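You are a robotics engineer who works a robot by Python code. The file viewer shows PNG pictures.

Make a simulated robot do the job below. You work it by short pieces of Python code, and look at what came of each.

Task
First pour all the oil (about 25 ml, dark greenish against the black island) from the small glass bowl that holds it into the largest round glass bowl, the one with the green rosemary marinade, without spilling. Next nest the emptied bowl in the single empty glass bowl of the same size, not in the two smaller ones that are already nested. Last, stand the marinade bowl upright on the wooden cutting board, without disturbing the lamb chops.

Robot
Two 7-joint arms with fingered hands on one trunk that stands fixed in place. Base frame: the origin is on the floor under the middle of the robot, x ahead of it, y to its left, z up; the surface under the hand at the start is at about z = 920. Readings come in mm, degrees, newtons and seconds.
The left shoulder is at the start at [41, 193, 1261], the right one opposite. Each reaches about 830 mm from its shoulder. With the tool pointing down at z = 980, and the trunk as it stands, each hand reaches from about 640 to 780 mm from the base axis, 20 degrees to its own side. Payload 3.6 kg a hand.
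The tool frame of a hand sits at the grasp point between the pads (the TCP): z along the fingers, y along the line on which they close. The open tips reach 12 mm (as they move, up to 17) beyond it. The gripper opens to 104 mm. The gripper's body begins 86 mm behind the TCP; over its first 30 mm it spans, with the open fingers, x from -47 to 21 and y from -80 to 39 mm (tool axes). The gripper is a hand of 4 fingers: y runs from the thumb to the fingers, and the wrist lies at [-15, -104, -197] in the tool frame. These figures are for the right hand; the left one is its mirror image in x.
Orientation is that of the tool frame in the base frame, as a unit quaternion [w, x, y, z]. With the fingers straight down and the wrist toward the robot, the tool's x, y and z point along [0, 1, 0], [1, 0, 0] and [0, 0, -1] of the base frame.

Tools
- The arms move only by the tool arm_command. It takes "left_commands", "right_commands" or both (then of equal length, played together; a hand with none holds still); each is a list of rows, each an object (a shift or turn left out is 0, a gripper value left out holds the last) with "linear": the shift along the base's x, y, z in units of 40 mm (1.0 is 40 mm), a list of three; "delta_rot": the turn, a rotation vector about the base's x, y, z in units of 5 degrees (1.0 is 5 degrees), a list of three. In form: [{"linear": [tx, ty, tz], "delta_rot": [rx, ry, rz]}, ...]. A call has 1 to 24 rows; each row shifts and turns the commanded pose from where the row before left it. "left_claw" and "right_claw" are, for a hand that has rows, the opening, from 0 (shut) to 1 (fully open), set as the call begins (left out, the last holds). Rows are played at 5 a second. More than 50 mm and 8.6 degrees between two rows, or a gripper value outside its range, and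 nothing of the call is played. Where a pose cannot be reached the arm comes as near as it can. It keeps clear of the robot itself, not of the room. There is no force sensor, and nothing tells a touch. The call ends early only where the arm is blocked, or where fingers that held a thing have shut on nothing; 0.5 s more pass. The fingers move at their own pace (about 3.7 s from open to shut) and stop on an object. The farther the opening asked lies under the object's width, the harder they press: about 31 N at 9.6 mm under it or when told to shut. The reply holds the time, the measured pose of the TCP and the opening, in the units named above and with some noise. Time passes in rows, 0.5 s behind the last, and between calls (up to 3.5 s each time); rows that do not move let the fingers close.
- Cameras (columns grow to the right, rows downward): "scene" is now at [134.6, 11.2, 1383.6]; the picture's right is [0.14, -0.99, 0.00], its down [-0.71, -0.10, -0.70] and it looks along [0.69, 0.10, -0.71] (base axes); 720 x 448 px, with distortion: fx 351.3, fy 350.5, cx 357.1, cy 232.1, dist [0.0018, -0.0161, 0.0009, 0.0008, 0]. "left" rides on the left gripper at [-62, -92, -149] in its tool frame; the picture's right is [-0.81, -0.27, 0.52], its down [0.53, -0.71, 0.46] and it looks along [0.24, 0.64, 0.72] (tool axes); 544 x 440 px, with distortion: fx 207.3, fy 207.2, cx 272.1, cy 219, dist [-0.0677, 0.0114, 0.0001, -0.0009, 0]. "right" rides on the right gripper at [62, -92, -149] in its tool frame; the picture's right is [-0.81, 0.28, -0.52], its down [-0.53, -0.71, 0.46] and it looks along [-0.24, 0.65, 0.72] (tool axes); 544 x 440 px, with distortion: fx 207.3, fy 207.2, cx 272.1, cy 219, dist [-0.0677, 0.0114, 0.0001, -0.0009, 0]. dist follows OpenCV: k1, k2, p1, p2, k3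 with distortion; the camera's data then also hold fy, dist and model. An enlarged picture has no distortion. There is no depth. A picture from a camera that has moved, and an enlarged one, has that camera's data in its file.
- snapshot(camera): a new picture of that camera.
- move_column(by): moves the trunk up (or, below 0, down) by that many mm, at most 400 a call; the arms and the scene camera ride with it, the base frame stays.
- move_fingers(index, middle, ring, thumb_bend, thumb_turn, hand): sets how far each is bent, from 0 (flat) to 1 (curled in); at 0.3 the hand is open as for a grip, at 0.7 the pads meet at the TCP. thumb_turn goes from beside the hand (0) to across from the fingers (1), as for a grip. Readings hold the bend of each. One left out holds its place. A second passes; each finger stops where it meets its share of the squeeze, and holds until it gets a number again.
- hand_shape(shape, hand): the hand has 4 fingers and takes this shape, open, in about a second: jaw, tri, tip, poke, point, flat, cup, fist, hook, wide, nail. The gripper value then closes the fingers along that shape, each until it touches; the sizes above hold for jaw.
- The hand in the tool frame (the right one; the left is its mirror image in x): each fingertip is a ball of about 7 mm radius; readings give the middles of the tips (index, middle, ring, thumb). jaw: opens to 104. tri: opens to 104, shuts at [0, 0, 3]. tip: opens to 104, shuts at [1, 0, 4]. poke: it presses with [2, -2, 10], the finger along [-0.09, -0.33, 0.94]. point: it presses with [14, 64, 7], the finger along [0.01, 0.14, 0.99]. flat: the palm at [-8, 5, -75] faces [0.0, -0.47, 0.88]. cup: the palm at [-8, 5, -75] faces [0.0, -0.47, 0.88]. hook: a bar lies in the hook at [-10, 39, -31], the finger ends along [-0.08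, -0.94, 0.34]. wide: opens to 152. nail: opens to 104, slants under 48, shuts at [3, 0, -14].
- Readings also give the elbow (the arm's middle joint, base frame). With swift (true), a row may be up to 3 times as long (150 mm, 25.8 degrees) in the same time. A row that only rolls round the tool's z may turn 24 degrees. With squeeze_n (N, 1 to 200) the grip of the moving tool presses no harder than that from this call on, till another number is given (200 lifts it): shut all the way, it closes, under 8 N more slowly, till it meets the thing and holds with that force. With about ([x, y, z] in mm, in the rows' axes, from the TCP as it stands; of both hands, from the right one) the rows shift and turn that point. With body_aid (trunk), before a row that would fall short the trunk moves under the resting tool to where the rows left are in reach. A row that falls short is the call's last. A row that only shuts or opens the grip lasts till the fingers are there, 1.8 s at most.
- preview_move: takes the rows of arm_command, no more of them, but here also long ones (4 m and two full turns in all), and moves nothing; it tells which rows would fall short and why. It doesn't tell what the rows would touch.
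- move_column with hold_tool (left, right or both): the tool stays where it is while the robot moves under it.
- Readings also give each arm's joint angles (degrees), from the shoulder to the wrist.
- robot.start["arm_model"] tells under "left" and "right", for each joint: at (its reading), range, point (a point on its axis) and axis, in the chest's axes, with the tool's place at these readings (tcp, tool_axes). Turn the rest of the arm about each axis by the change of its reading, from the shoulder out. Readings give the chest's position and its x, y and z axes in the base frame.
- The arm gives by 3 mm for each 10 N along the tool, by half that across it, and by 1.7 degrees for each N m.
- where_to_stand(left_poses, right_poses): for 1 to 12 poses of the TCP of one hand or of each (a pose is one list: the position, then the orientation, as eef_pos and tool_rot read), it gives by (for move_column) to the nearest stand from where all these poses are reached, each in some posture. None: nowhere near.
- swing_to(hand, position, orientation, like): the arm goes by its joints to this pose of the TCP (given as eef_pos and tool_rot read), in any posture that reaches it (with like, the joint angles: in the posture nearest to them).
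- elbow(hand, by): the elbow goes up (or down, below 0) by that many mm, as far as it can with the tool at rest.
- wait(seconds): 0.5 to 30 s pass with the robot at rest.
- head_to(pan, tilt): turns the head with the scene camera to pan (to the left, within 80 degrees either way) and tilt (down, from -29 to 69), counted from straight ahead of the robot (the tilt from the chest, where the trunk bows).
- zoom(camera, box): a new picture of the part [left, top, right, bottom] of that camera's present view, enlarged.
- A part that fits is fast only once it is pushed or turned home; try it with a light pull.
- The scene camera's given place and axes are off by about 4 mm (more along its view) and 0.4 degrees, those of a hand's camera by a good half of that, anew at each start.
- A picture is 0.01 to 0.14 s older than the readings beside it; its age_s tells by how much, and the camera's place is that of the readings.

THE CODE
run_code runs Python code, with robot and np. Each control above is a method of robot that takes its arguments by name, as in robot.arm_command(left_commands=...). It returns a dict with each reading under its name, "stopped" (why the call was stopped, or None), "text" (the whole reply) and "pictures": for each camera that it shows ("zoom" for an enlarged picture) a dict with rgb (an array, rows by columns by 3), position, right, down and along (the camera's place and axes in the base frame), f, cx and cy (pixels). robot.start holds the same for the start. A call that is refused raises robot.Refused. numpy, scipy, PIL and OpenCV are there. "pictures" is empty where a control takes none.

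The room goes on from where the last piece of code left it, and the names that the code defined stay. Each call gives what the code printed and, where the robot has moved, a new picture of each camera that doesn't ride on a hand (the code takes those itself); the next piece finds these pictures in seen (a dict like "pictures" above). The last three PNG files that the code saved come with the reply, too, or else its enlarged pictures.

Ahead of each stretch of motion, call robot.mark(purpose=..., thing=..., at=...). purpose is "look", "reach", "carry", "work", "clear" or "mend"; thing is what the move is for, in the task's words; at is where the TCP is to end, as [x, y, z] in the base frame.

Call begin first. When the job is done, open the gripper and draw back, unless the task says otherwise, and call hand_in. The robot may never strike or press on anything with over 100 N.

Request:
begin()

```text
The code runs in /workdir/runs/start0.
time: 0.0
left_eef_pos: [369.7, 314.3, 1221.7]
left_tool_rot: [0.001, 0.706, 0.708, 0.0]
left_finger_gap: 103.4
left_shape: jaw
left_bend: [0.3, 0.3, 0.3, 0.3, 0.97]
left_fingertips: [[-6.0, 57.3, 3.4], [10.9, 59.8, 4.7], [28.1, 60.1, 0.1], [-0.9, -59.3, 1.8]]
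left_joint angles: [27.2, 96.1, 23.0, 130.3, 90.9, -82.8, 43.0]
left_elbow: [61.5, 500.8, 1309.7]
right_eef_pos: [501.6, 16.0, 1231.6]
right_tool_rot: [0.0, 0.707, 0.707, 0.0]
right_finger_gap: 103.8
right_shape: jaw
right_bend: [0.3, 0.3, 0.3, 0.3, 0.97]
right_fingertips: [[6.0, 57.4, 3.4], [-11.2, 59.2, 3.7], [-28.3, 58.8, -0.8], [-0.1, -59.1, 2.1]]
right_joint angles: [129.0, 20.3, -84.9, 98.0, -104.9, 91.5, -103.2]
right_elbow: [323.6, -272.6, 1371.6]
trunk travel left (down, up): [-485.0, 51.0]
chest position: [23.3, 0.2, 1267.4]
chest axes: [[0.9513, 0.0004, -0.3084], [-0.0004, 1.0, 0.0], [0.3084, 0.0001, 0.9513]]
head pan, tilt: [7.9, 45.5]
at 0 s; pictures: scene
```

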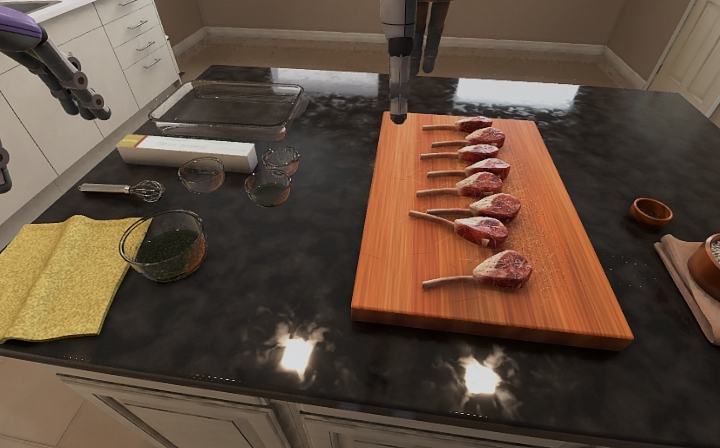

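```python
print(robot.start.keys())
print(robot.start['arm_model'])
p=robot.start['pictures']['scene']
print({k:v for k,v in p.items() if k!='rgb'})
z1=robot.zoom(camera='scene',box=[100,120,330,300])
z2=robot.zoom(camera='scene',box=[170,135,310,222])
z3=robot.zoom(camera='scene',box=[105,195,225,295])
for z in (z1,z2,z3):
    print({k:(v if k!='rgb' else v.shape) for k,v in z['pictures']['zoom'].items()})
print(z1['text'])
```

```text
dict_keys(['stopped', 'text', 'time', 'left_eef_pos', 'left_tool_rot', 'left_finger_gap', 'left_shape', 'left_bend', 'left_fingertips', 'left_joint angles', 'left_elbow', 'right_eef_pos', 'right_tool_rot', 'right_finger_gap', 'right_shape', 'right_bend', 'right_fingertips', 'right_joint angles', 'right_elbow', 'trunk travel left (down, up)', 'chest position', 'chest axes', 'head pan, tilt', 'pictures', 'arm_model'])
{'left': {'at': [27.19, 96.09, 23.03, 130.31, 90.95, -82.83, 42.96], 'range': [[-66.0, 170.0], [-23.0, 147.0], [-147.0, 147.0], [2.0, 144.0], [-164.0, 164.0], [-115.0, 115.0], [-172.0, 172.0]], 'point': [[20.0, 124.6, 0.0], [20.0, 192.6, 0.0], [15.4, 285.7, 8.8], [23.5, 501.6, 51.8], [82.5, 460.8, 116.6], [184.3, 328.6, 219.1], [229.4, 328.6, 187.5]], 'axis': [[0.0, -1.0, 0.0], [0.8895, 0.0, 0.4569], [0.0485, -0.9944, -0.0944], [0.7661, 0.0977, -0.6352], [-0.5201, 0.6749, -0.5235], [-0.3902, -0.7329, -0.5573], [-0.8188, -0.0007, 0.5741]], 'slides': [False, False, False, False, False, False, False], 'tcp': [344.5, 313.7, 63.7], 'tool_axes': [[-0.0015, 1.0, -0.0009], [0.9513, 0.0018, 0.3084], [0.3084, -0.0004, -0.9513]]}, 'right': {'at': [129.02, 20.28, -84.89, 98.0, -104.89, 91.51, -103.17], 'range': [[-66.0, 170.0], [-23.0, 147.0], [-147.0, 147.0], [2.0, 144.0], [-164.0, 164.0], [-115.0, 115.0], [-172.0, 172.0]], 'point': [[20.0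, -124.6, 0.0], [20.0, -192.6, 0.0], [88.2, -225.1, 55.3], [253.6, -273.5, 192.6], [285.5, -190.0, 229.4], [306.7, 0.6, 268.9], [351.8, 0.6, 237.3]], 'axis': [[0.0, -1.0, 0.0], [0.6296, 0.0, -0.7769], [0.7288, -0.3466, 0.5906], [-0.6511, -0.0836, 0.7544], [0.1086, 0.9734, 0.2016], [-0.5587, 0.2275, -0.7976], [0.8191, 0.0004, -0.5737]], 'slides': [False, False, False, False, False, False, False], 'tcp': [467.0, 15.7, 113.5], 'tool_axes': [[-0.0005, 1.0, -0.0001], [0.9511, 0.0005, 0.3089], [0.3089, 0.0001, -0.9511]]}}
{'position': array([ 134.6,   11.2, 1383.6]), 'right': array([ 0.137 , -0.9906,  0.    ]), 'down': array([-0.7064, -0.0977, -0.701 ]), 'along': array([ 0.6944,  0.0961, -0.7131]), 'f': 351.3, 'cx': 357.1, 'cy': 232.1, 'fy': 350.5, 'dist': array([ 0.0018, -0.0161,  0.0009,  0.0008,  0.    ]), 'model': 'radial', 'age_s': 0.044}
{'position': array([ 134.6,   11.2, 1383.6]), 'right': array([ 0.137 , -0.9906,  0.    ]), 'down': array([-0.7064, -0.0977, -0.701 ]), 'along': array([ 0.6944,  0.0961, -0.7131]), 'f': 870.3, 'cx': 714.6, 'cy': 280.8, 'age_s': 0.044, 'rgb': (450, 720, 3)}
{'position': array([ 134.6,   11.2, 1383.6]), 'right': array([ 0.137 , -0.9906,  0.    ]), 'down': array([-0.7064, -0.0977, -0.701 ]), 'along': array([ 0.6944,  0.0961, -0.7131]), 'f': 1799.1, 'cx': 961.4, 'cy': 501.0, 'age_s': 0.044, 'rgb': (450, 720, 3)}
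{'position': array([ 134.6,   11.2, 1383.6]), 'right': array([ 0.137 , -0.9906,  0.    ]), 'down': array([-0.7064, -0.0977, -0.701 ]), 'along': array([ 0.6944,  0.0961, -0.7131]), 'f': 1569.0, 'cx': 1221.3, 'cy': 167.7, 'age_s': 0.044, 'rgb': (450, 720, 3)}
2.48 times; it has an f, cx and cy of its own
at 0 s; pictures: 002_zoom.png, 003_zoom.png, 004_zoom.png
```

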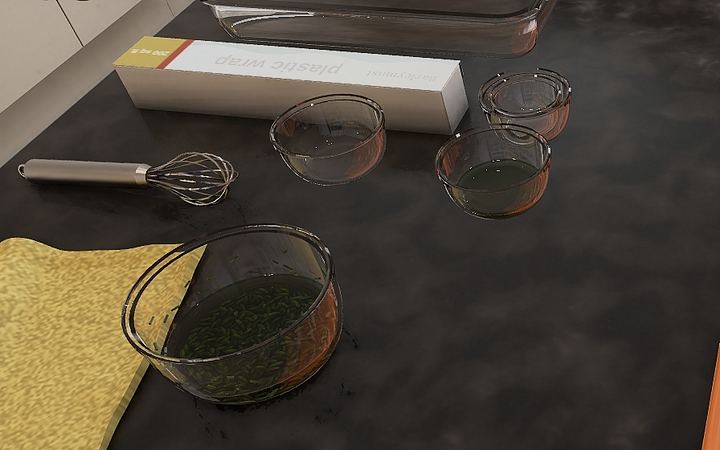

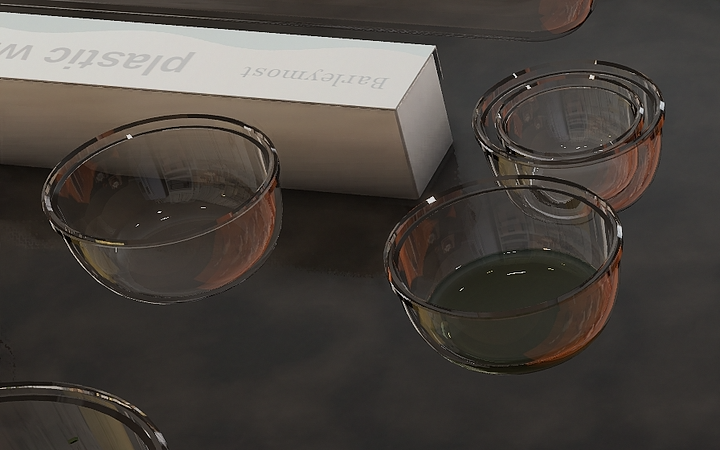

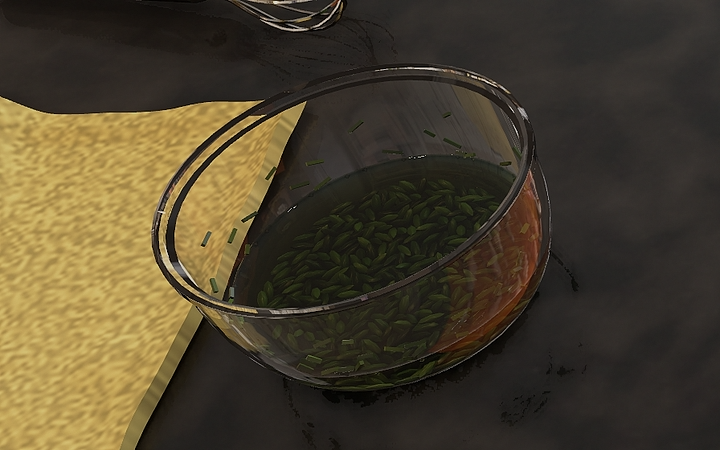

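```python
from PIL import Image
import cv2
sl=robot.snapshot(camera='left'); sr=robot.snapshot(camera='right')
for s,n in ((sl,'left'),(sr,'right')):
    p=s['pictures'][n]
    print({k:(v if k!='rgb' else v.shape) for k,v in p.items()})
    Image.fromarray(p['rgb']).resize((1088,880),Image.LANCZOS).save(n+'0.png')
import os; print(os.listdir('.'))
```

```text
{'position': array([ 277.1,  251.1, 1370.8]), 'right': array([-0.2721, -0.8119, -0.5165]), 'down': array([-0.7148,  0.5299, -0.4564]), 'along': array([ 0.6442,  0.2449, -0.7246]), 'f': 207.3, 'cx': 272.1, 'cy': 219.0, 'fy': 207.2, 'dist': array([-0.0677,  0.0114,  0.0001, -0.0009,  0.    ]), 'model': 'radial', 'age_s': 0.012, 'rgb': (440, 544, 3)}
{'position': array([ 410.9,   76.8, 1380. ]), 'right': array([ 0.2756, -0.8101,  0.5175]), 'down': array([-0.7139, -0.533 , -0.4542]), 'along': array([ 0.6439, -0.2443, -0.7251]), 'f': 207.3, 'cx': 272.1, 'cy': 219.0, 'fy': 207.2, 'dist': array([-0.0677,  0.0114,  0.0001, -0.0009,  0.    ]), 'model': 'radial', 'age_s': 0.035, 'rgb': (440, 544, 3)}
['now.json', '.link', 'left0.png', '.new', '.mark', '.shown', 'right0.png', 'printed.txt', 'pics']
at 0 s; pictures: left0.png, right0.png
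```

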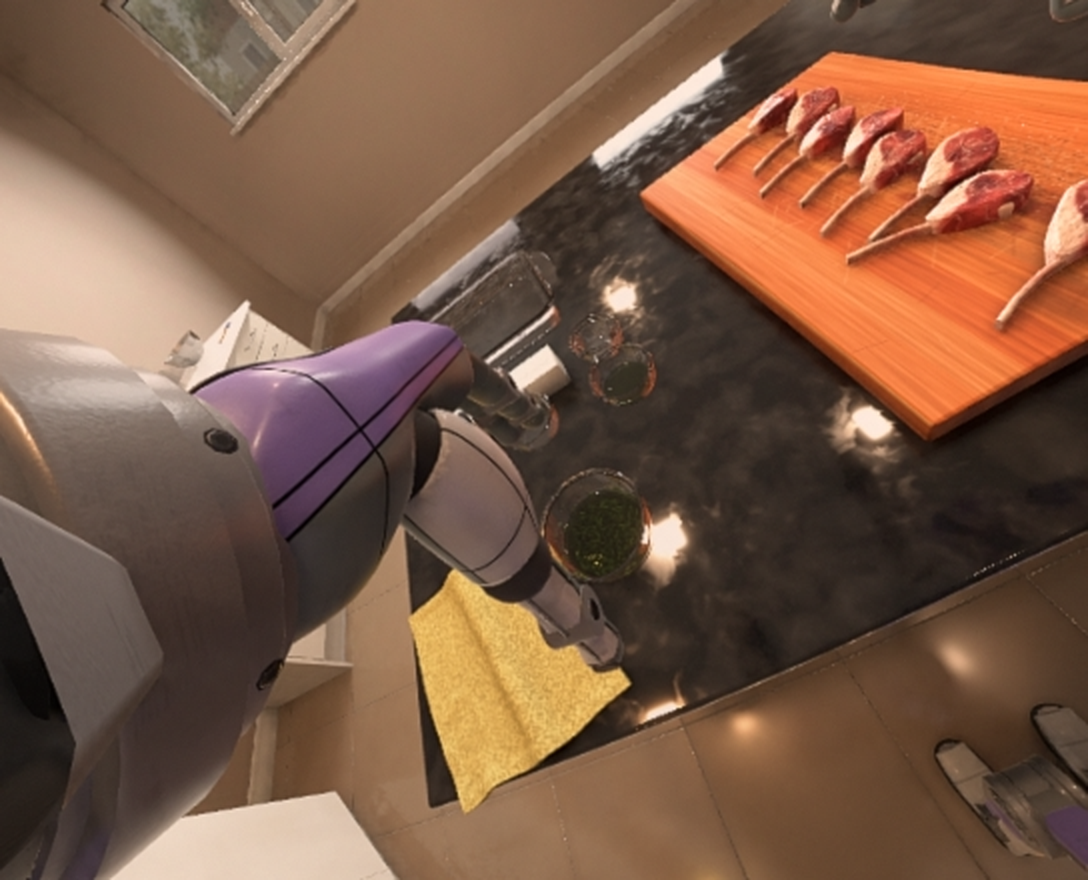

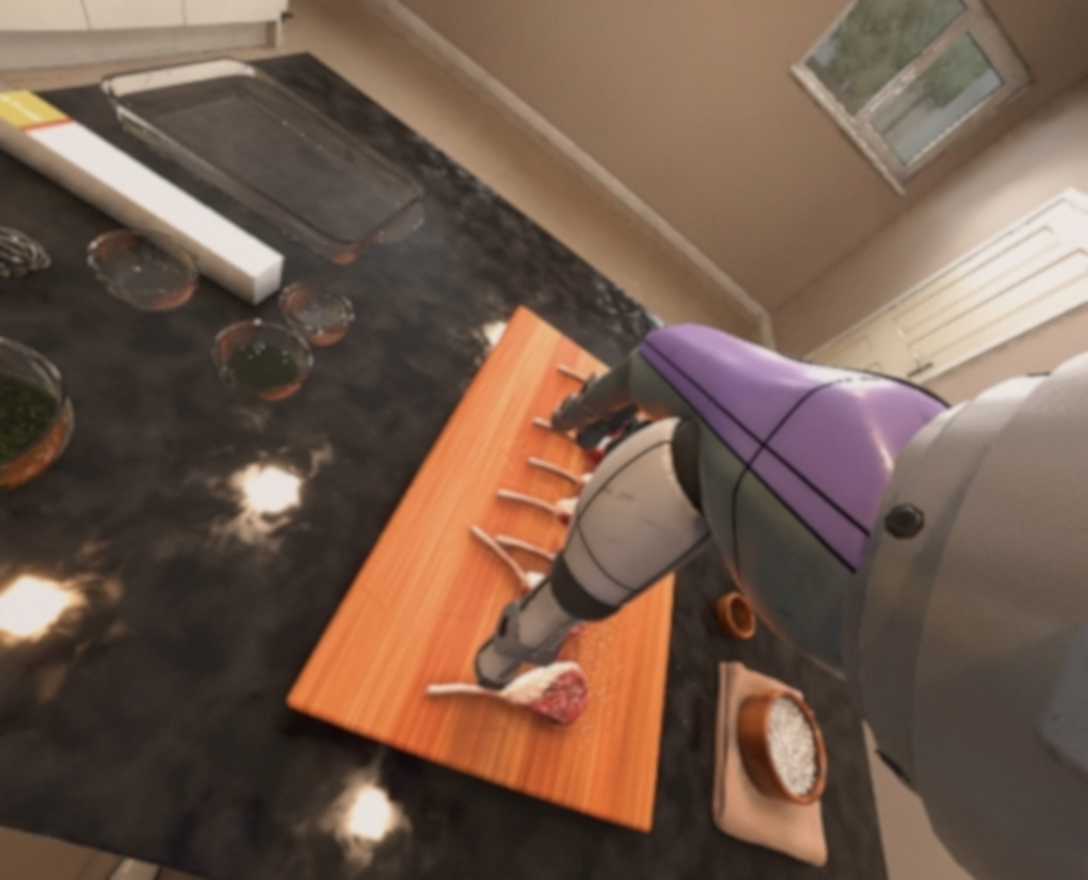

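```python
zl1=robot.zoom(camera='left',box=[255,140,345,225])
zl2=robot.zoom(camera='left',box=[255,222,345,300])
zr1=robot.zoom(camera='right',box=[30,100,190,215])
for z in (zl1,zl2,zr1):
    print({k:(v if k!='rgb' else v.shape) for k,v in z['pictures']['zoom'].items()})
```

```text
{'position': array([ 277.1,  251.1, 1370.8]), 'right': array([-0.2721, -0.8119, -0.5165]), 'down': array([-0.7148,  0.5299, -0.4564]), 'along': array([ 0.6442,  0.2449, -0.7246]), 'f': 1057.1, 'cx': 126.4, 'cy': 410.6, 'age_s': 0.012, 'rgb': (442, 544, 3)}
{'position': array([ 277.1,  251.1, 1370.8]), 'right': array([-0.2721, -0.8119, -0.5165]), 'down': array([-0.7148,  0.5299, -0.4564]), 'along': array([ 0.6442,  0.2449, -0.7246]), 'f': 1149.4, 'cx': 113.4, 'cy': -16.7, 'age_s': 0.012, 'rgb': (442, 544, 3)}
{'position': array([ 410.9,   76.8, 1380. ]), 'right': array([ 0.2756, -0.8101,  0.5175]), 'down': array([-0.7139, -0.533 , -0.4542]), 'along': array([ 0.6439, -0.2443, -0.7251]), 'f': 618.6, 'cx': 791.3, 'cy': 421.7, 'age_s': 0.035, 'rgb': (442, 544, 3)}
at 0 s; pictures: 007_zoom.png, 008_zoom.png, 009_zoom.png
```

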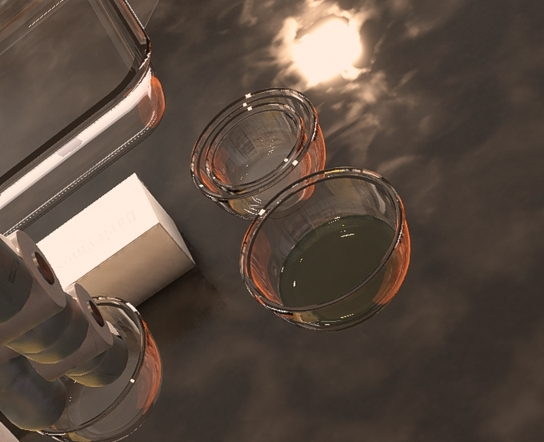

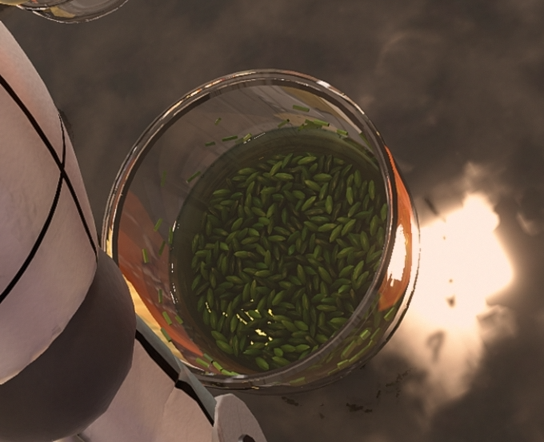

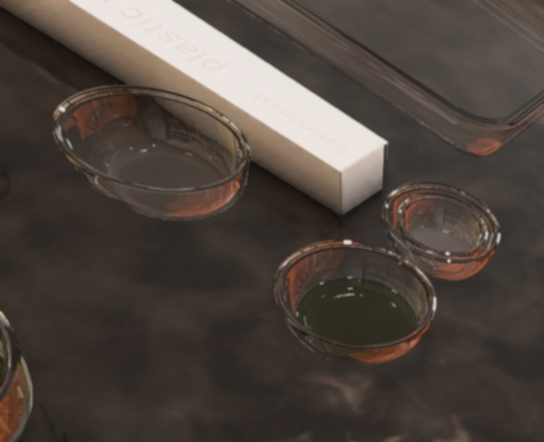

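```python
from scipy.optimize import least_squares
from scipy.spatial.transform import Rotation as Rot
def proj(p,X):
    X=np.atleast_2d(X).astype(float)-p['position']
    x=X@p['right']/(X@p['along']); y=X@p['down']/(X@p['along'])
    if 'dist' in p:
        k1,k2,p1,p2,k3=p['dist']; r2=x*x+y*y; d=1+k1*r2+k2*r2*r2+k3*r2**3
        x,y=x*d+2*p1*x*y+p2*(r2+2*x*x), y*d+p1*(r2+2*y*y)+2*p2*x*y
    return np.c_[p['f']*x+p['cx'],p.get('fy',p['f'])*y+p['cy']]
def ray(p,uv):
    uv=np.atleast_2d(uv).astype(float)
    K=np.array([[p['f'],0,p['cx']],[0,p.get('fy',p['f']),p['cy']],[0,0,1]])
    if 'dist' in p:
        n=cv2.undistortPointsIter(uv.reshape(-1,1,2),K,np.array(p['dist']),None,None,(3,50,1e-9)).reshape(-1,2)
    else: n=(uv-K[:2,2])/[K[0,0],K[1,1]]
    d=n[:,:1]*p['right']+n[:,1:]*p['down']+p['along']
    return d/np.linalg.norm(d,axis=1,keepdims=True)
def onz(p,uv,z):
    d=ray(p,uv); t=(z-p['position'][2])/d[:,2]
    return p['position']+d*t[:,None]
def tri(obs):
    A=np.zeros((3,3));b=np.zeros(3)
    for p,uv in obs:
        d=ray(p,uv)[0]; M=np.eye(3)-np.outer(d,d); A+=M; b+=M@p['position']
    X=np.linalg.solve(A,b)
    return X,[np.linalg.norm(np.cross(X-p['position'],ray(p,uv)[0])) for p,uv in obs]
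def fitc(obs,x0):
    def res(q):
        return np.concatenate([np.linalg.norm(onz(p,uv,q[2])[:,:2]-q[:2],axis=1)-q[3] for p,uv in obs])
    r=least_squares(res,x0); return r.x, np.sqrt(np.mean(r.fun**2))
def circ(c,r,n=60):
    a=np.linspace(0,2*np.pi,n,endpoint=False); return np.c_[c[0]+r*np.cos(a),c[1]+r*np.sin(a),np.full(n,c[2])]
def overlay(p,sets,name,s=2,gain=1.0):
    im=cv2.resize(np.clip(p['rgb']*gain,0,255).astype(np.uint8),None,fx=s,fy=s,interpolation=cv2.INTER_CUBIC)
    cols=[(0,255,0),(0,255,255),(255,0,255),(255,255,0),(80,120,255),(255,0,0)]
    for i,X in enumerate(sets):
        for u in proj(p,X):
            if np.all(np.abs(u)<1e4): cv2.circle(im,(int((u[0]+.5)*s),int((u[1]+.5)*s)),1,cols[i%6],-1)
    Image.fromarray(im).save(name)
Z=lambda z:z['pictures']['zoom']
oil_obs=[(Z(z2),[(384,262),(400,224),(430,198),(480,180),(530,176),(580,186),(612,208),(623,238),(612,270),(575,297),(520,314),(470,319),(420,310),(392,288)]),
(Z(zl1),[(240,262),(248,228),(275,195),(310,174),(345,167),(382,177),(403,205),(402,237),(382,273),(345,302),(300,314),(262,303)]),
(Z(zr1),[(274,283),(287,256),(320,242),(350,240),(395,252),(428,280),(437,305),(425,331),(390,347),(350,347),(305,332),(282,308)])]
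emp_obs=[(Z(z2),[(41,200),(55,168),(100,136),(150,118),(195,114),(245,122),(272,143),(279,168),(265,196),(225,224),(170,245),(120,250),(75,242),(48,222)]),
(Z(zr1),[(53,122),(65,98),(110,85),(160,90),(210,107),(243,135),(250,160),(235,181),(185,194),(130,187),(80,166),(58,143)])]
mar_obs=[(Z(z3),[(152,235),(170,183),(220,131),(290,90),(350,70),(415,63),(475,73),(520,103),(536,145),(520,195),(475,245),(410,285),(340,310),(270,318),(205,307),(165,275)]),
(Z(zl2),[(104,235),(118,175),(150,125),(200,86),(265,69),(320,80),(365,113),(392,165),(397,220),(383,285),(350,337),(300,373),(245,388),(200,380)])]
oil,e=fitc(oil_obs,[620,250,960,38]);print(oil,e)
emp,e=fitc(emp_obs,[620,350,960,38]);print(emp,e)
mar,e=fitc(mar_obs,[450,350,980,55]);print(mar,e)
sm_obs=[(Z(z2),[(472,122),(485,92),(520,70),(575,60),(630,67),(660,90),(664,113),(645,140),(600,162),(550,170),(500,160),(478,142)]),
(Z(zl1),[(191,168),(200,135),(225,106),(255,92),(282,88),(308,100),(318,125),(308,157),(280,185),(240,201),(210,196)]),
(Z(zr1),[(382,208),(395,188),(430,181),(470,192),(495,215),(500,238),(485,256),(450,261),(410,250),(388,230)])]
sm,e=fitc(sm_obs,[700,250,960,30]);print(sm,e)
# box corners
print('box near top',tri([(Z(z2),(397,108)),(Z(zl1),(159,222)),(Z(zr1),(341,172))]))
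print('box far top',tri([(Z(z2),(435,45)),(Z(zl1),(134,173)),(Z(zr1),(386,141))]))
print('box near bottom',tri([(Z(z2),(417,199)),(Z(zl1),(196,265)),(Z(zr1),(341,215))]))
S0=robot.start['pictures']['scene'];L0=sl['pictures']['left'];R0=sr['pictures']['right']
print('board near left top',tri([(S0,(351,307)),(L0,(466.5,213)),(R0,(143.5,350.5))]))
print('board far left top',tri([(S0,(384,111.5)),(L0,(320,96)),(R0,(261,152.5))]))
print('board near right top',tri([(S0,(634,339)),(R0,(325.5,414))]))
print('board far right top',tri([(S0,(533,121)),(L0,(416,26))]))
overlay(Z(z2),[circ(oil,oil[3]),circ(emp,emp[3]),circ(sm,sm[3]),circ([oil[0],oil[1],920],22),circ([emp[0],emp[1],920],22)],'a.png',gain=1.6)
overlay(Z(z3),[circ(mar,mar[3]),circ([mar[0],mar[1],920],40)],'b.png',gain=1.6)
overlay(Z(zr1),[circ(oil,oil[3]),circ(emp,emp[3]),circ(sm,sm[3]),circ([oil[0],oil[1],920],22),circ([emp[0],emp[1],920],22)],'c.png',gain=1.6)
```

```text
[666.23217763 260.01159174 958.50166937  45.86605918] 3.1983288142615005
[690.47833645 415.27654572 954.05530358  46.30384533] 1.0376583016541763
[481.92264756 371.57155617 980.20583771  63.46084526] 3.185242867216396
[762.48048161 263.42750546 955.87402162  41.45850191] 3.6294172740446897
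box near top (array([738.38650225, 328.65240843, 968.21146333]), [np.float64(4.103298884201599), np.float64(3.562484730231388), np.float64(0.7013025285413479)])
box far top (array([786.28032518, 329.19903513, 969.72670342]), [np.float64(4.4932603703923935), np.float64(3.7627271926720542), np.float64(0.7777837893925261)])
box near bottom (array([737.46233293, 328.79096293, 923.72488797]), [np.float64(5.1577604685582115), np.float64(4.212329461058165), np.float64(1.0356095096968878)])
board near left top (array([407.66497636,  55.39097032, 954.26531618]), [np.float64(3.7772806064012334), np.float64(3.7383143926109876), np.float64(1.2054595713034475)])
board far left top (array([1004.47188353,   57.88870874,  958.47778011]), [np.float64(7.322464634098282), np.float64(4.735392385403155), np.float64(2.6293232505061455)])
board near right top (array([ 411.86108549, -330.43137524,  950.54595599]), [np.float64(5.173318826974617), np.float64(5.173318826974913)])
board far right top (array([ 997.59625978, -311.41846885,  960.52768965]), [np.float64(5.03290720570191), np.float64(5.032907205701676)])
at 0 s; pictures: a.png, b.png, c.png
```

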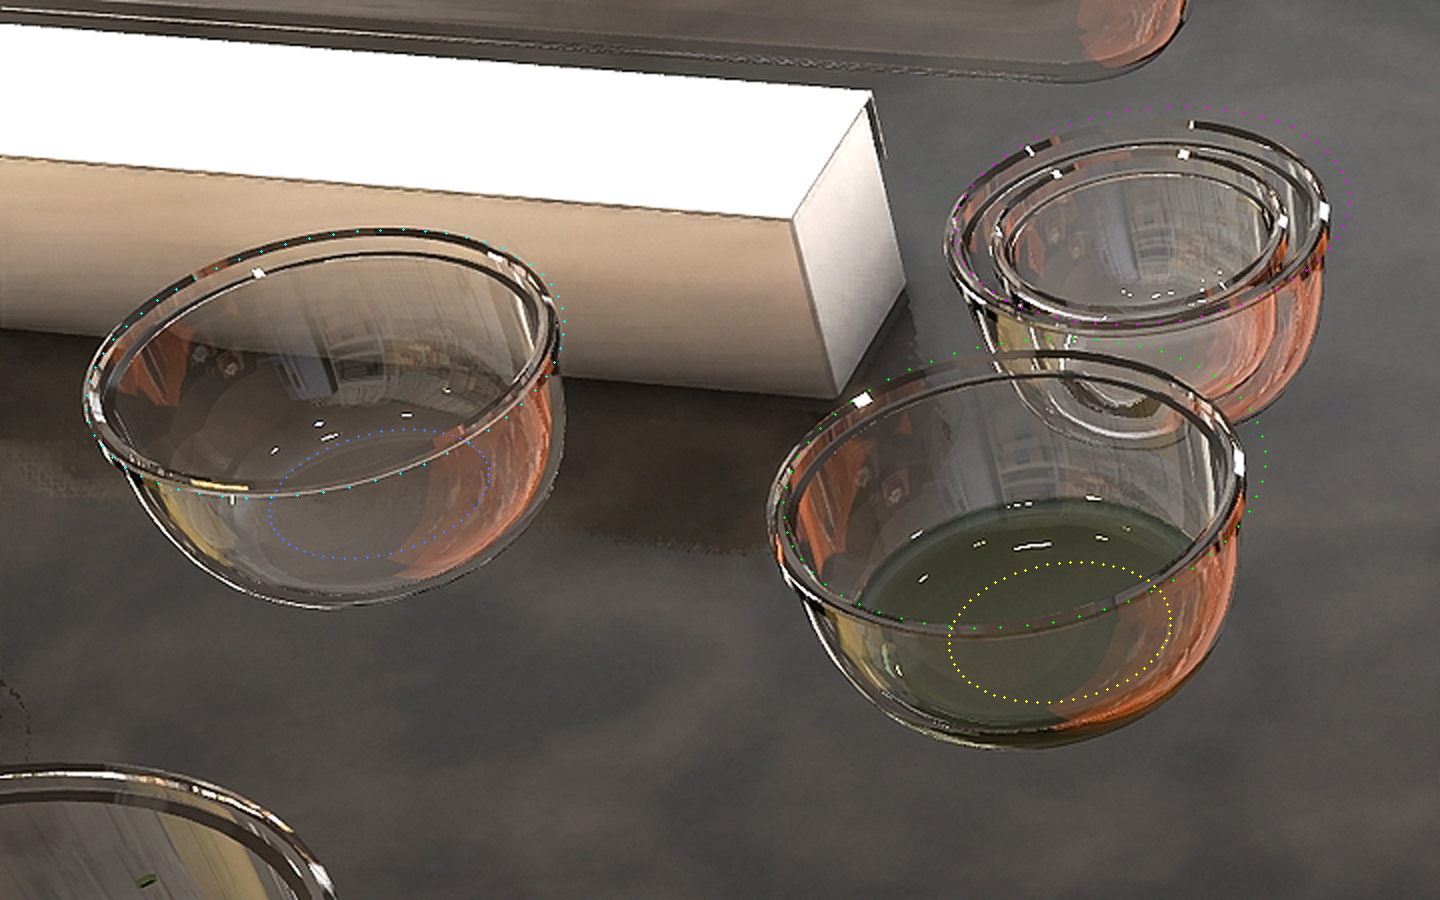

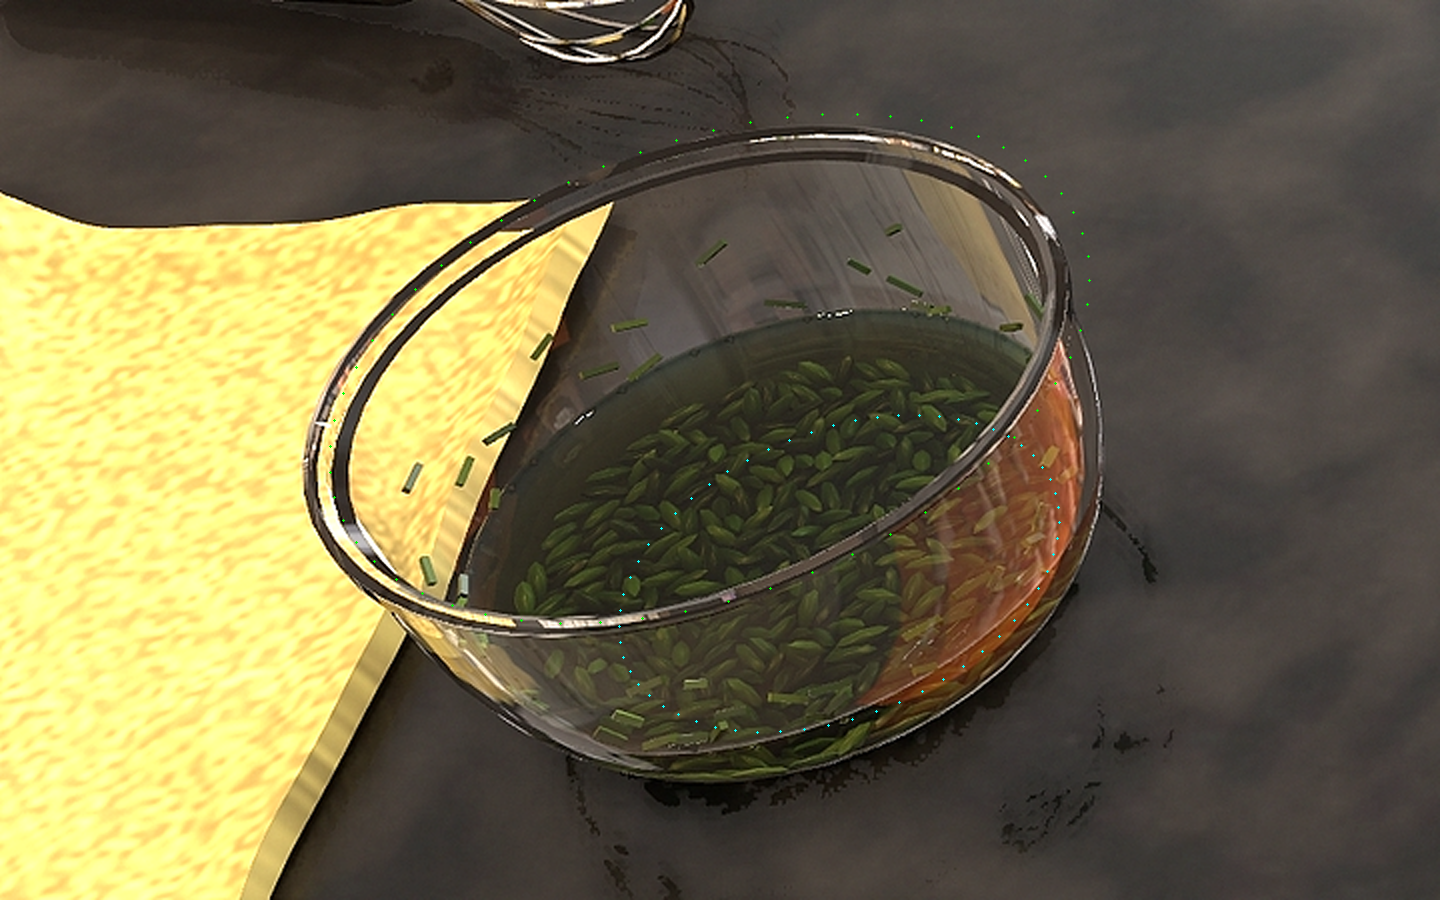

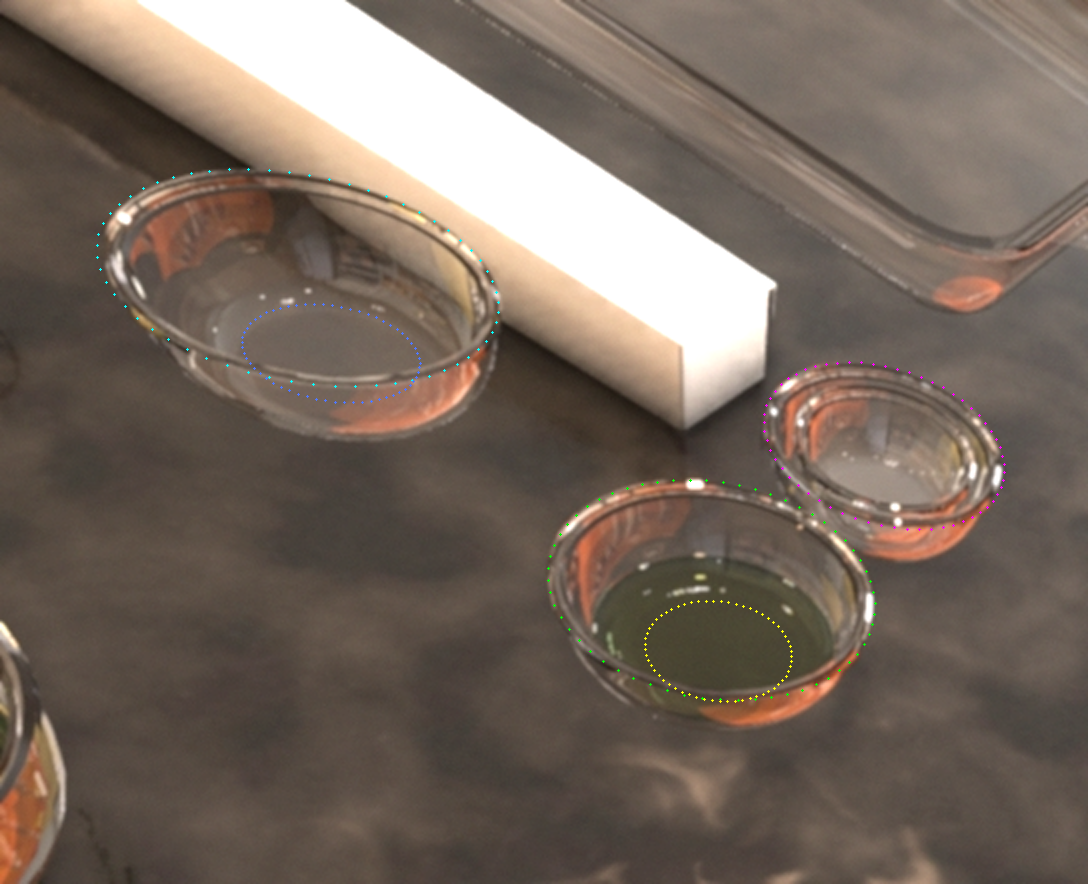

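```python
def zoom_at(cam,full,X,half=None):
    u=proj(full,X)[0]; H,W=full['rgb'].shape[:2]
    if not(0<=u[0]<W and 0<=u[1]<H): return None
    w=W/12 if half is None else half; h=w*H/W
    cx=np.clip(u[0],w,W-w); cy=np.clip(u[1],h,H-h)
    return robot.zoom(camera=cam,box=[float(cx-w),float(cy-h),float(cx+w),float(cy+h)])['pictures']['zoom']
full0={'scene':S0,'left':L0,'right':R0}
feat={'bNL':[407.7,55.4,954],'bFL':[1004,58,958],'bNR':[412,-330,950.5],'bFR':[997,-311,960],
      'clothNR':onz(S0,(99,334),922)[0],'cntFL':onz(S0,(211,65),920)[0],'boxL':onz(S0,(117,147),969)[0]}
crops={}
tiles=[]
for k,X in feat.items():
    for cam in full0:
        p=zoom_at(cam,full0[cam],X)
        if p is None: continue
        u=proj(p,X)[0]; H,W=p['rgb'].shape[:2]
        x0=int(np.clip(u[0]-50,0,W-100)); y0=int(np.clip(u[1]-50,0,H-100))
        t=cv2.resize(p['rgb'][y0:y0+100,x0:x0+100],None,fx=3,fy=3,interpolation=cv2.INTER_CUBIC)
        t=(255*(t/255.)**0.75).astype(np.uint8)
        cv2.putText(t,f'{len(tiles)} {k} {cam}',(3,14),0,0.5,(0,255,0),1)
        crops[len(tiles)]=(k,cam,p,x0,y0); tiles.append(t)
def sheet(tiles,name,n=5):
    tiles=list(tiles)
    while len(tiles)%n: tiles.append(np.zeros_like(tiles[0]))
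    Image.fromarray(np.vstack([np.hstack(tiles[i:i+n]) for i in range(0,len(tiles),n)])).save(name)
sheet(tiles,'a.png',4)
print(len(tiles))
```

```text
18
at 0 s; pictures: a.png
```

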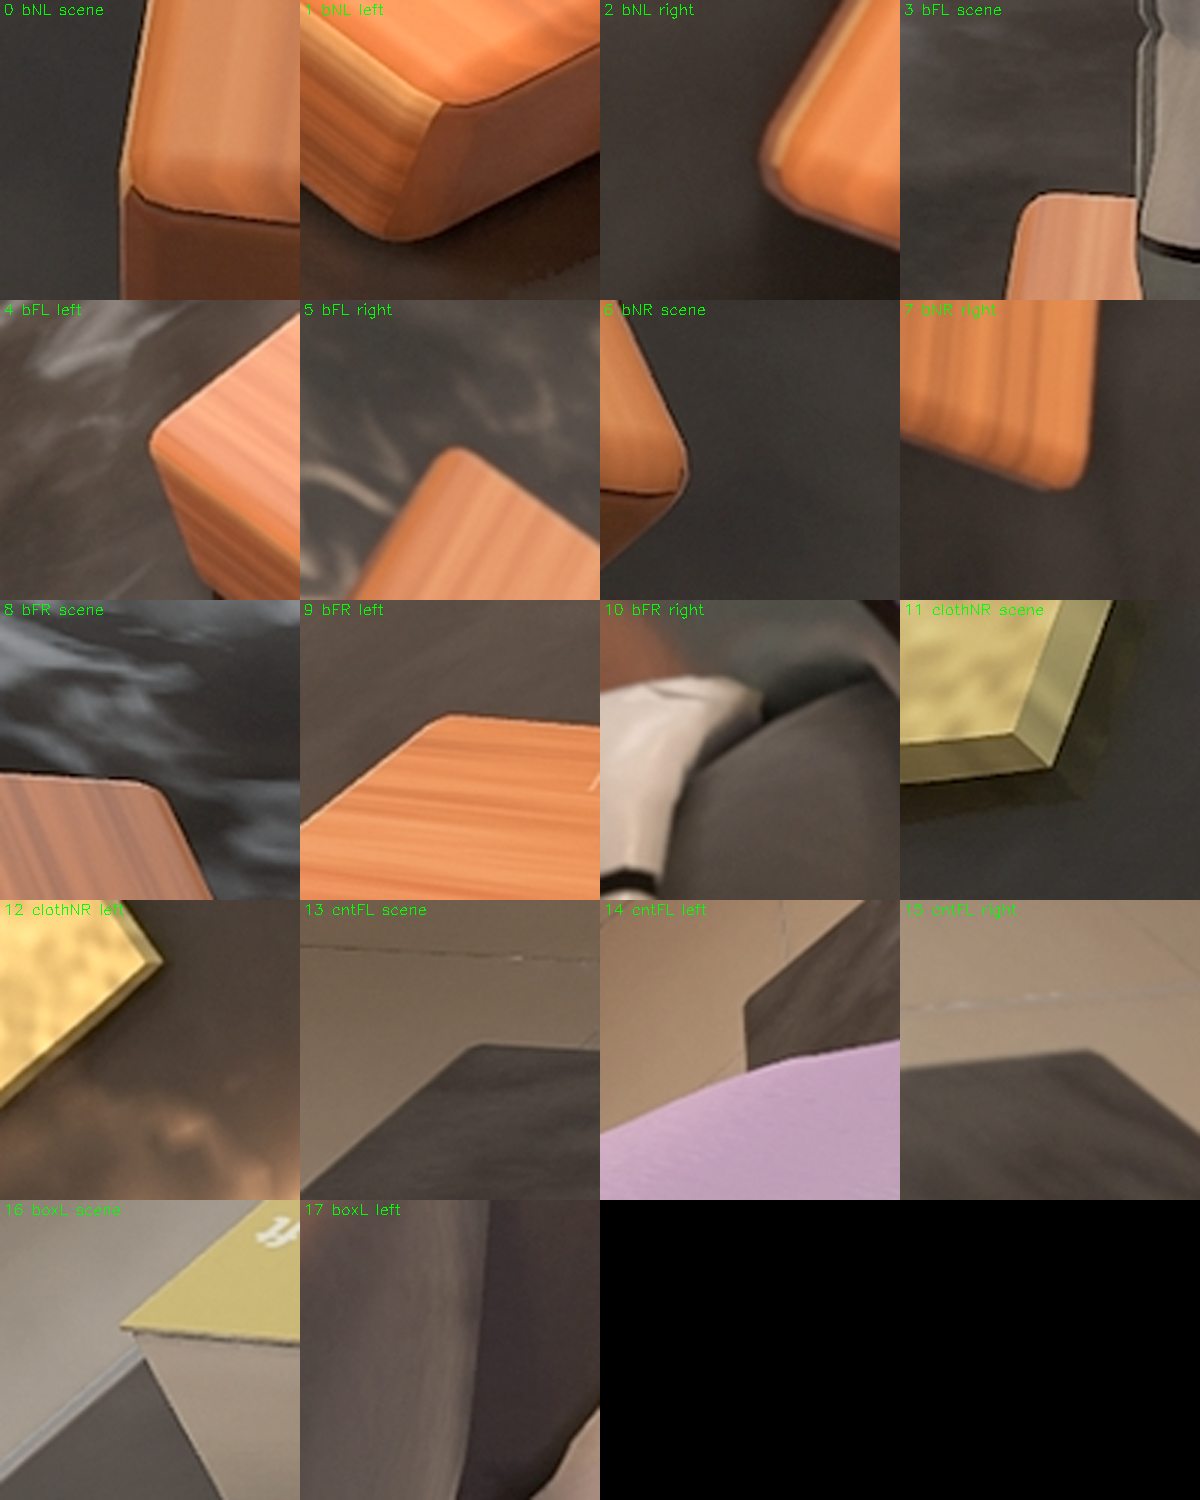

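```python
def cp(i,x,y,n=4):
    k,cam,p,x0,y0=crops[i]; return (cam,p,(x0+((x-300*(i%n))+.5)/3-.5,y0+((y-300*(i//n))+.5)/3-.5))
PTS={ # name: (observations, z prior, sigma)
'bNL':([cp(0,132,186),cp(1,443,103),cp(2,778,168)],None),
'bFL':([cp(3,1024,203),cp(4,153,437),cp(5,456,449)],None),
'bNR':([cp(6,680,487),cp(7,1080,484)],None),
'bFR':([cp(8,159,790),cp(9,447,717)],None),
'clothNR':([cp(11,1052,767),cp(12,163,961)],'table'),
'cntFL':([cp(13,477,1045),cp(14,745,1003),cp(15,1094,1051)],'table'),
'boxNT':([('scene',Z(z2),(396,109)),('left',Z(zl1),(159,222)),('right',Z(zr1),(340.5,172))],None),
'boxFT':([('scene',Z(z2),(435.5,45)),('left',Z(zl1),(134,173)),('right',Z(zr1),(387,141))],None),
'boxNB':([('scene',Z(z2),(418,199)),('left',Z(zl1),(196,265)),('right',Z(zr1),(341,215))],'table'),
}
RIMS={'oil':[(c,)+o for c,o in zip(('scene','left','right'),oil_obs)],
      'emp':[(c,)+o for c,o in zip(('scene','right'),emp_obs)],
      'mar':[(c,)+o for c,o in zip(('scene','left'),mar_obs)],
      'sm':[(c,)+o for c,o in zip(('scene','left','right'),sm_obs)]}
EST={'oil':oil,'emp':emp,'mar':mar,'sm':sm}
CAL={c:np.zeros(6) for c in full0}
def corr(cam,p,cal=None):
    e=(cal or CAL)[cam]; R=np.c_[p['right'],p['down'],p['along']]
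    R2=R@Rot.from_rotvec(np.radians(e[3:])).as_matrix()
    q=dict(p); q['position']=p['position']+R@e[:3]; q['right'],q['down'],q['along']=R2.T; return q
def BA(verbose=True,tsig=2.0):
    global CAL,PX,ZT
    pn=list(PTS); rn=list(RIMS); cn=list(CAL)
    x0=np.concatenate([CAL[c] for c in cn]+[tri([(p,u) for c,p,u in PTS[k][0]])[0] for k in pn]+[EST[k] for k in rn]+[[920.]])
    def unpack(x):
        cal={c:x[6*i:6*i+6] for i,c in enumerate(cn)}; o=18
        P={k:x[o+3*i:o+3*i+3] for i,k in enumerate(pn)}; o+=3*len(pn)
        E={k:x[o+4*i:o+4*i+4] for i,k in enumerate(rn)}
        return cal,P,E,x[-1]
    def res(x,parts=False):
        cal,P,E,zt=unpack(x); r={}
        for c in cn:
            s=1 if c=='scene' else .6
            r['cal'+c]=cal[c]/(s*np.array([3,3,5,.3,.3,.3]))
        for k in pn:
            for j,(c,p,u) in enumerate(PTS[k][0]):
                q=corr(c,p,cal); r[f'{k}{j}']=np.cross(P[k]-q['position'],ray(q,u)[0])/0.7
            if PTS[k][1]=='table': r[k+'z']=np.array([(P[k][2]-zt)/1.5])
        r['zt']=np.array([(zt-920)/tsig])
        zs=np.array([P[k][2] for k in('bNL','bFL','bNR','bFR')]); r['bz']=(zs-zs.mean())/1.0
        r['same']=(E['oil'][2:]-E['emp'][2:])/0.3
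        for k in rn:
            for j,(c,p,uv) in enumerate(RIMS[k]):
                q=corr(c,p,cal); d=ray(q,uv); e=E[k]; b=1.8
                # rim as torus of tube radius b; e[2] = tube centre height, e[3] = outer radius
                X=onz(q,uv,e[2]); v=X[:,:2]-e[:2]; n=np.linalg.norm(v,axis=1); dr=np.sum(d[:,:2]*v,1)/n
                cs=np.abs(d[:,2])/np.hypot(dr,d[:,2])
                r[f'{k}{j}']=((n-(e[3]-b))*cs-b)/0.8
        return r if parts else np.concatenate(list(r.values()))
    s=least_squares(res,x0)
    CAL,PX,E,ZT=unpack(s.x); EST.update(E)
    sd=unpack(np.sqrt(np.diag(np.linalg.inv(s.jac.T@s.jac))))
    if verbose:
        np.set_printoptions(precision=2,suppress=True,linewidth=160)
        print(CAL); print(PX); print('table',ZT,sd[3])
        for k in E: print(k,E[k],sd[2][k])
        print({k:round(float(np.sqrt(np.mean(v**2))),1) for k,v in res(s.x,True).items()})
BA()
def ortho(p,z,xr,yr,s=2):
    xs=np.arange(xr[1],xr[0],-1/s); ys=np.arange(yr[1],yr[0],-1/s)
    Y,X=np.meshgrid(ys,xs); u=proj(p,np.c_[X.ravel(),Y.ravel(),np.full(X.size,z)]).astype(np.float32)
    im=cv2.remap(p['rgb'],u[:,0].reshape(X.shape),u[:,1].reshape(X.shape),cv2.INTER_CUBIC)
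    for x in range(int(np.ceil(xr[0]/50))*50,xr[1],50):
        v=int((xr[1]-x)*s); cv2.line(im,(0,v),(im.shape[1],v),(90,160,160),1); cv2.putText(im,str(x),(2,v-2),0,.45,(0,255,0))
    for y in range(int(np.ceil(yr[0]/50))*50,yr[1],50):
        v=int((yr[1]-y)*s); cv2.line(im,(v,0),(v,im.shape[0]),(90,160,160),1); cv2.putText(im,str(y),(v+2,12),0,.45,(0,255,0))
    return im
zb=robot.zoom(camera='scene',box=[330,100,650,360])
Image.fromarray(ortho(corr('scene',Z(zb)),955,(380,1040),(-360,100),s=1.6)).save('a.png')
Image.fromarray(ortho(corr('scene',S0),940,(300,1040),(0,800),s=1.4)).save('b.png')
```

```text
{'scene': array([ 1.75, -1.7 ,  2.52,  0.32,  0.18, -0.22]), 'left': array([-1.29,  0.43, -1.77, -0.22,  0.1 ,  0.01]), 'right': array([-0.49,  1.34,  3.08,  0.1 , -0.08,  0.25])}
{'bNL': array([409.12,  53.68, 957.4 ]), 'bFL': array([1003.7 ,   58.2 ,  958.02]), 'bNR': array([ 411.19, -322.57,  957.8 ]), 'bFR': array([1008.85, -318.62,  957.9 ]), 'clothNR': array([334.33, 410.3 , 920.51]), 'cntFL': array([1352.59,  695.28,  920.36]), 'boxNT': array([741.12, 328.71, 967.06]), 'boxFT': array([791.04, 329.5 , 967.55]), 'boxNB': array([741.48, 328.98, 921.5 ])}
table 920.6654698034382 1.8724774467858938
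oil [664.95 258.16 961.98  44.94] [2.55 1.72 2.09 0.3 ]
emp [686.85 406.99 962.    44.94] [2.76 2.32 2.1  0.32]
mar [482.32 369.18 981.94  62.62] [2.   1.98 2.18 0.42]
sm [759.61 261.47 960.1   40.14] [3.08 1.84 2.17 0.3 ]
{'calscene': 0.7, 'calleft': 0.7, 'calright': 0.8, 'bNL0': 0.3, 'bNL1': 0.4, 'bNL2': 0.2, 'bFL0': 0.6, 'bFL1': 0.3, 'bFL2': 0.4, 'bNR0': 0.1, 'bNR1': 0.1, 'bFR0': 0.1, 'bFR1': 0.1, 'clothNR0': 0.2, 'clothNR1': 0.2, 'clothNRz': 0.1, 'cntFL0': 0.2, 'cntFL1': 0.3, 'cntFL2': 0.2, 'cntFLz': 0.2, 'boxNT0': 0.2, 'boxNT1': 0.4, 'boxNT2': 0.5, 'boxFT0': 0.3, 'boxFT1': 0.2, 'boxFT2': 0.3, 'boxNB0': 0.1, 'boxNB1': 0.3, 'boxNB2': 0.3, 'boxNBz': 0.6, 'zt': 0.3, 'bz': 0.2, 'same': 0.0, 'oil0': 0.7, 'oil1': 0.5, 'oil2': 0.7, 'emp0': 0.4, 'emp1': 0.7, 'mar0': 0.5, 'mar1': 0.6, 'sm0': 0.4, 'sm1': 0.9, 'sm2': 0.8}
at 0 s; pictures: a.png, b.png
```

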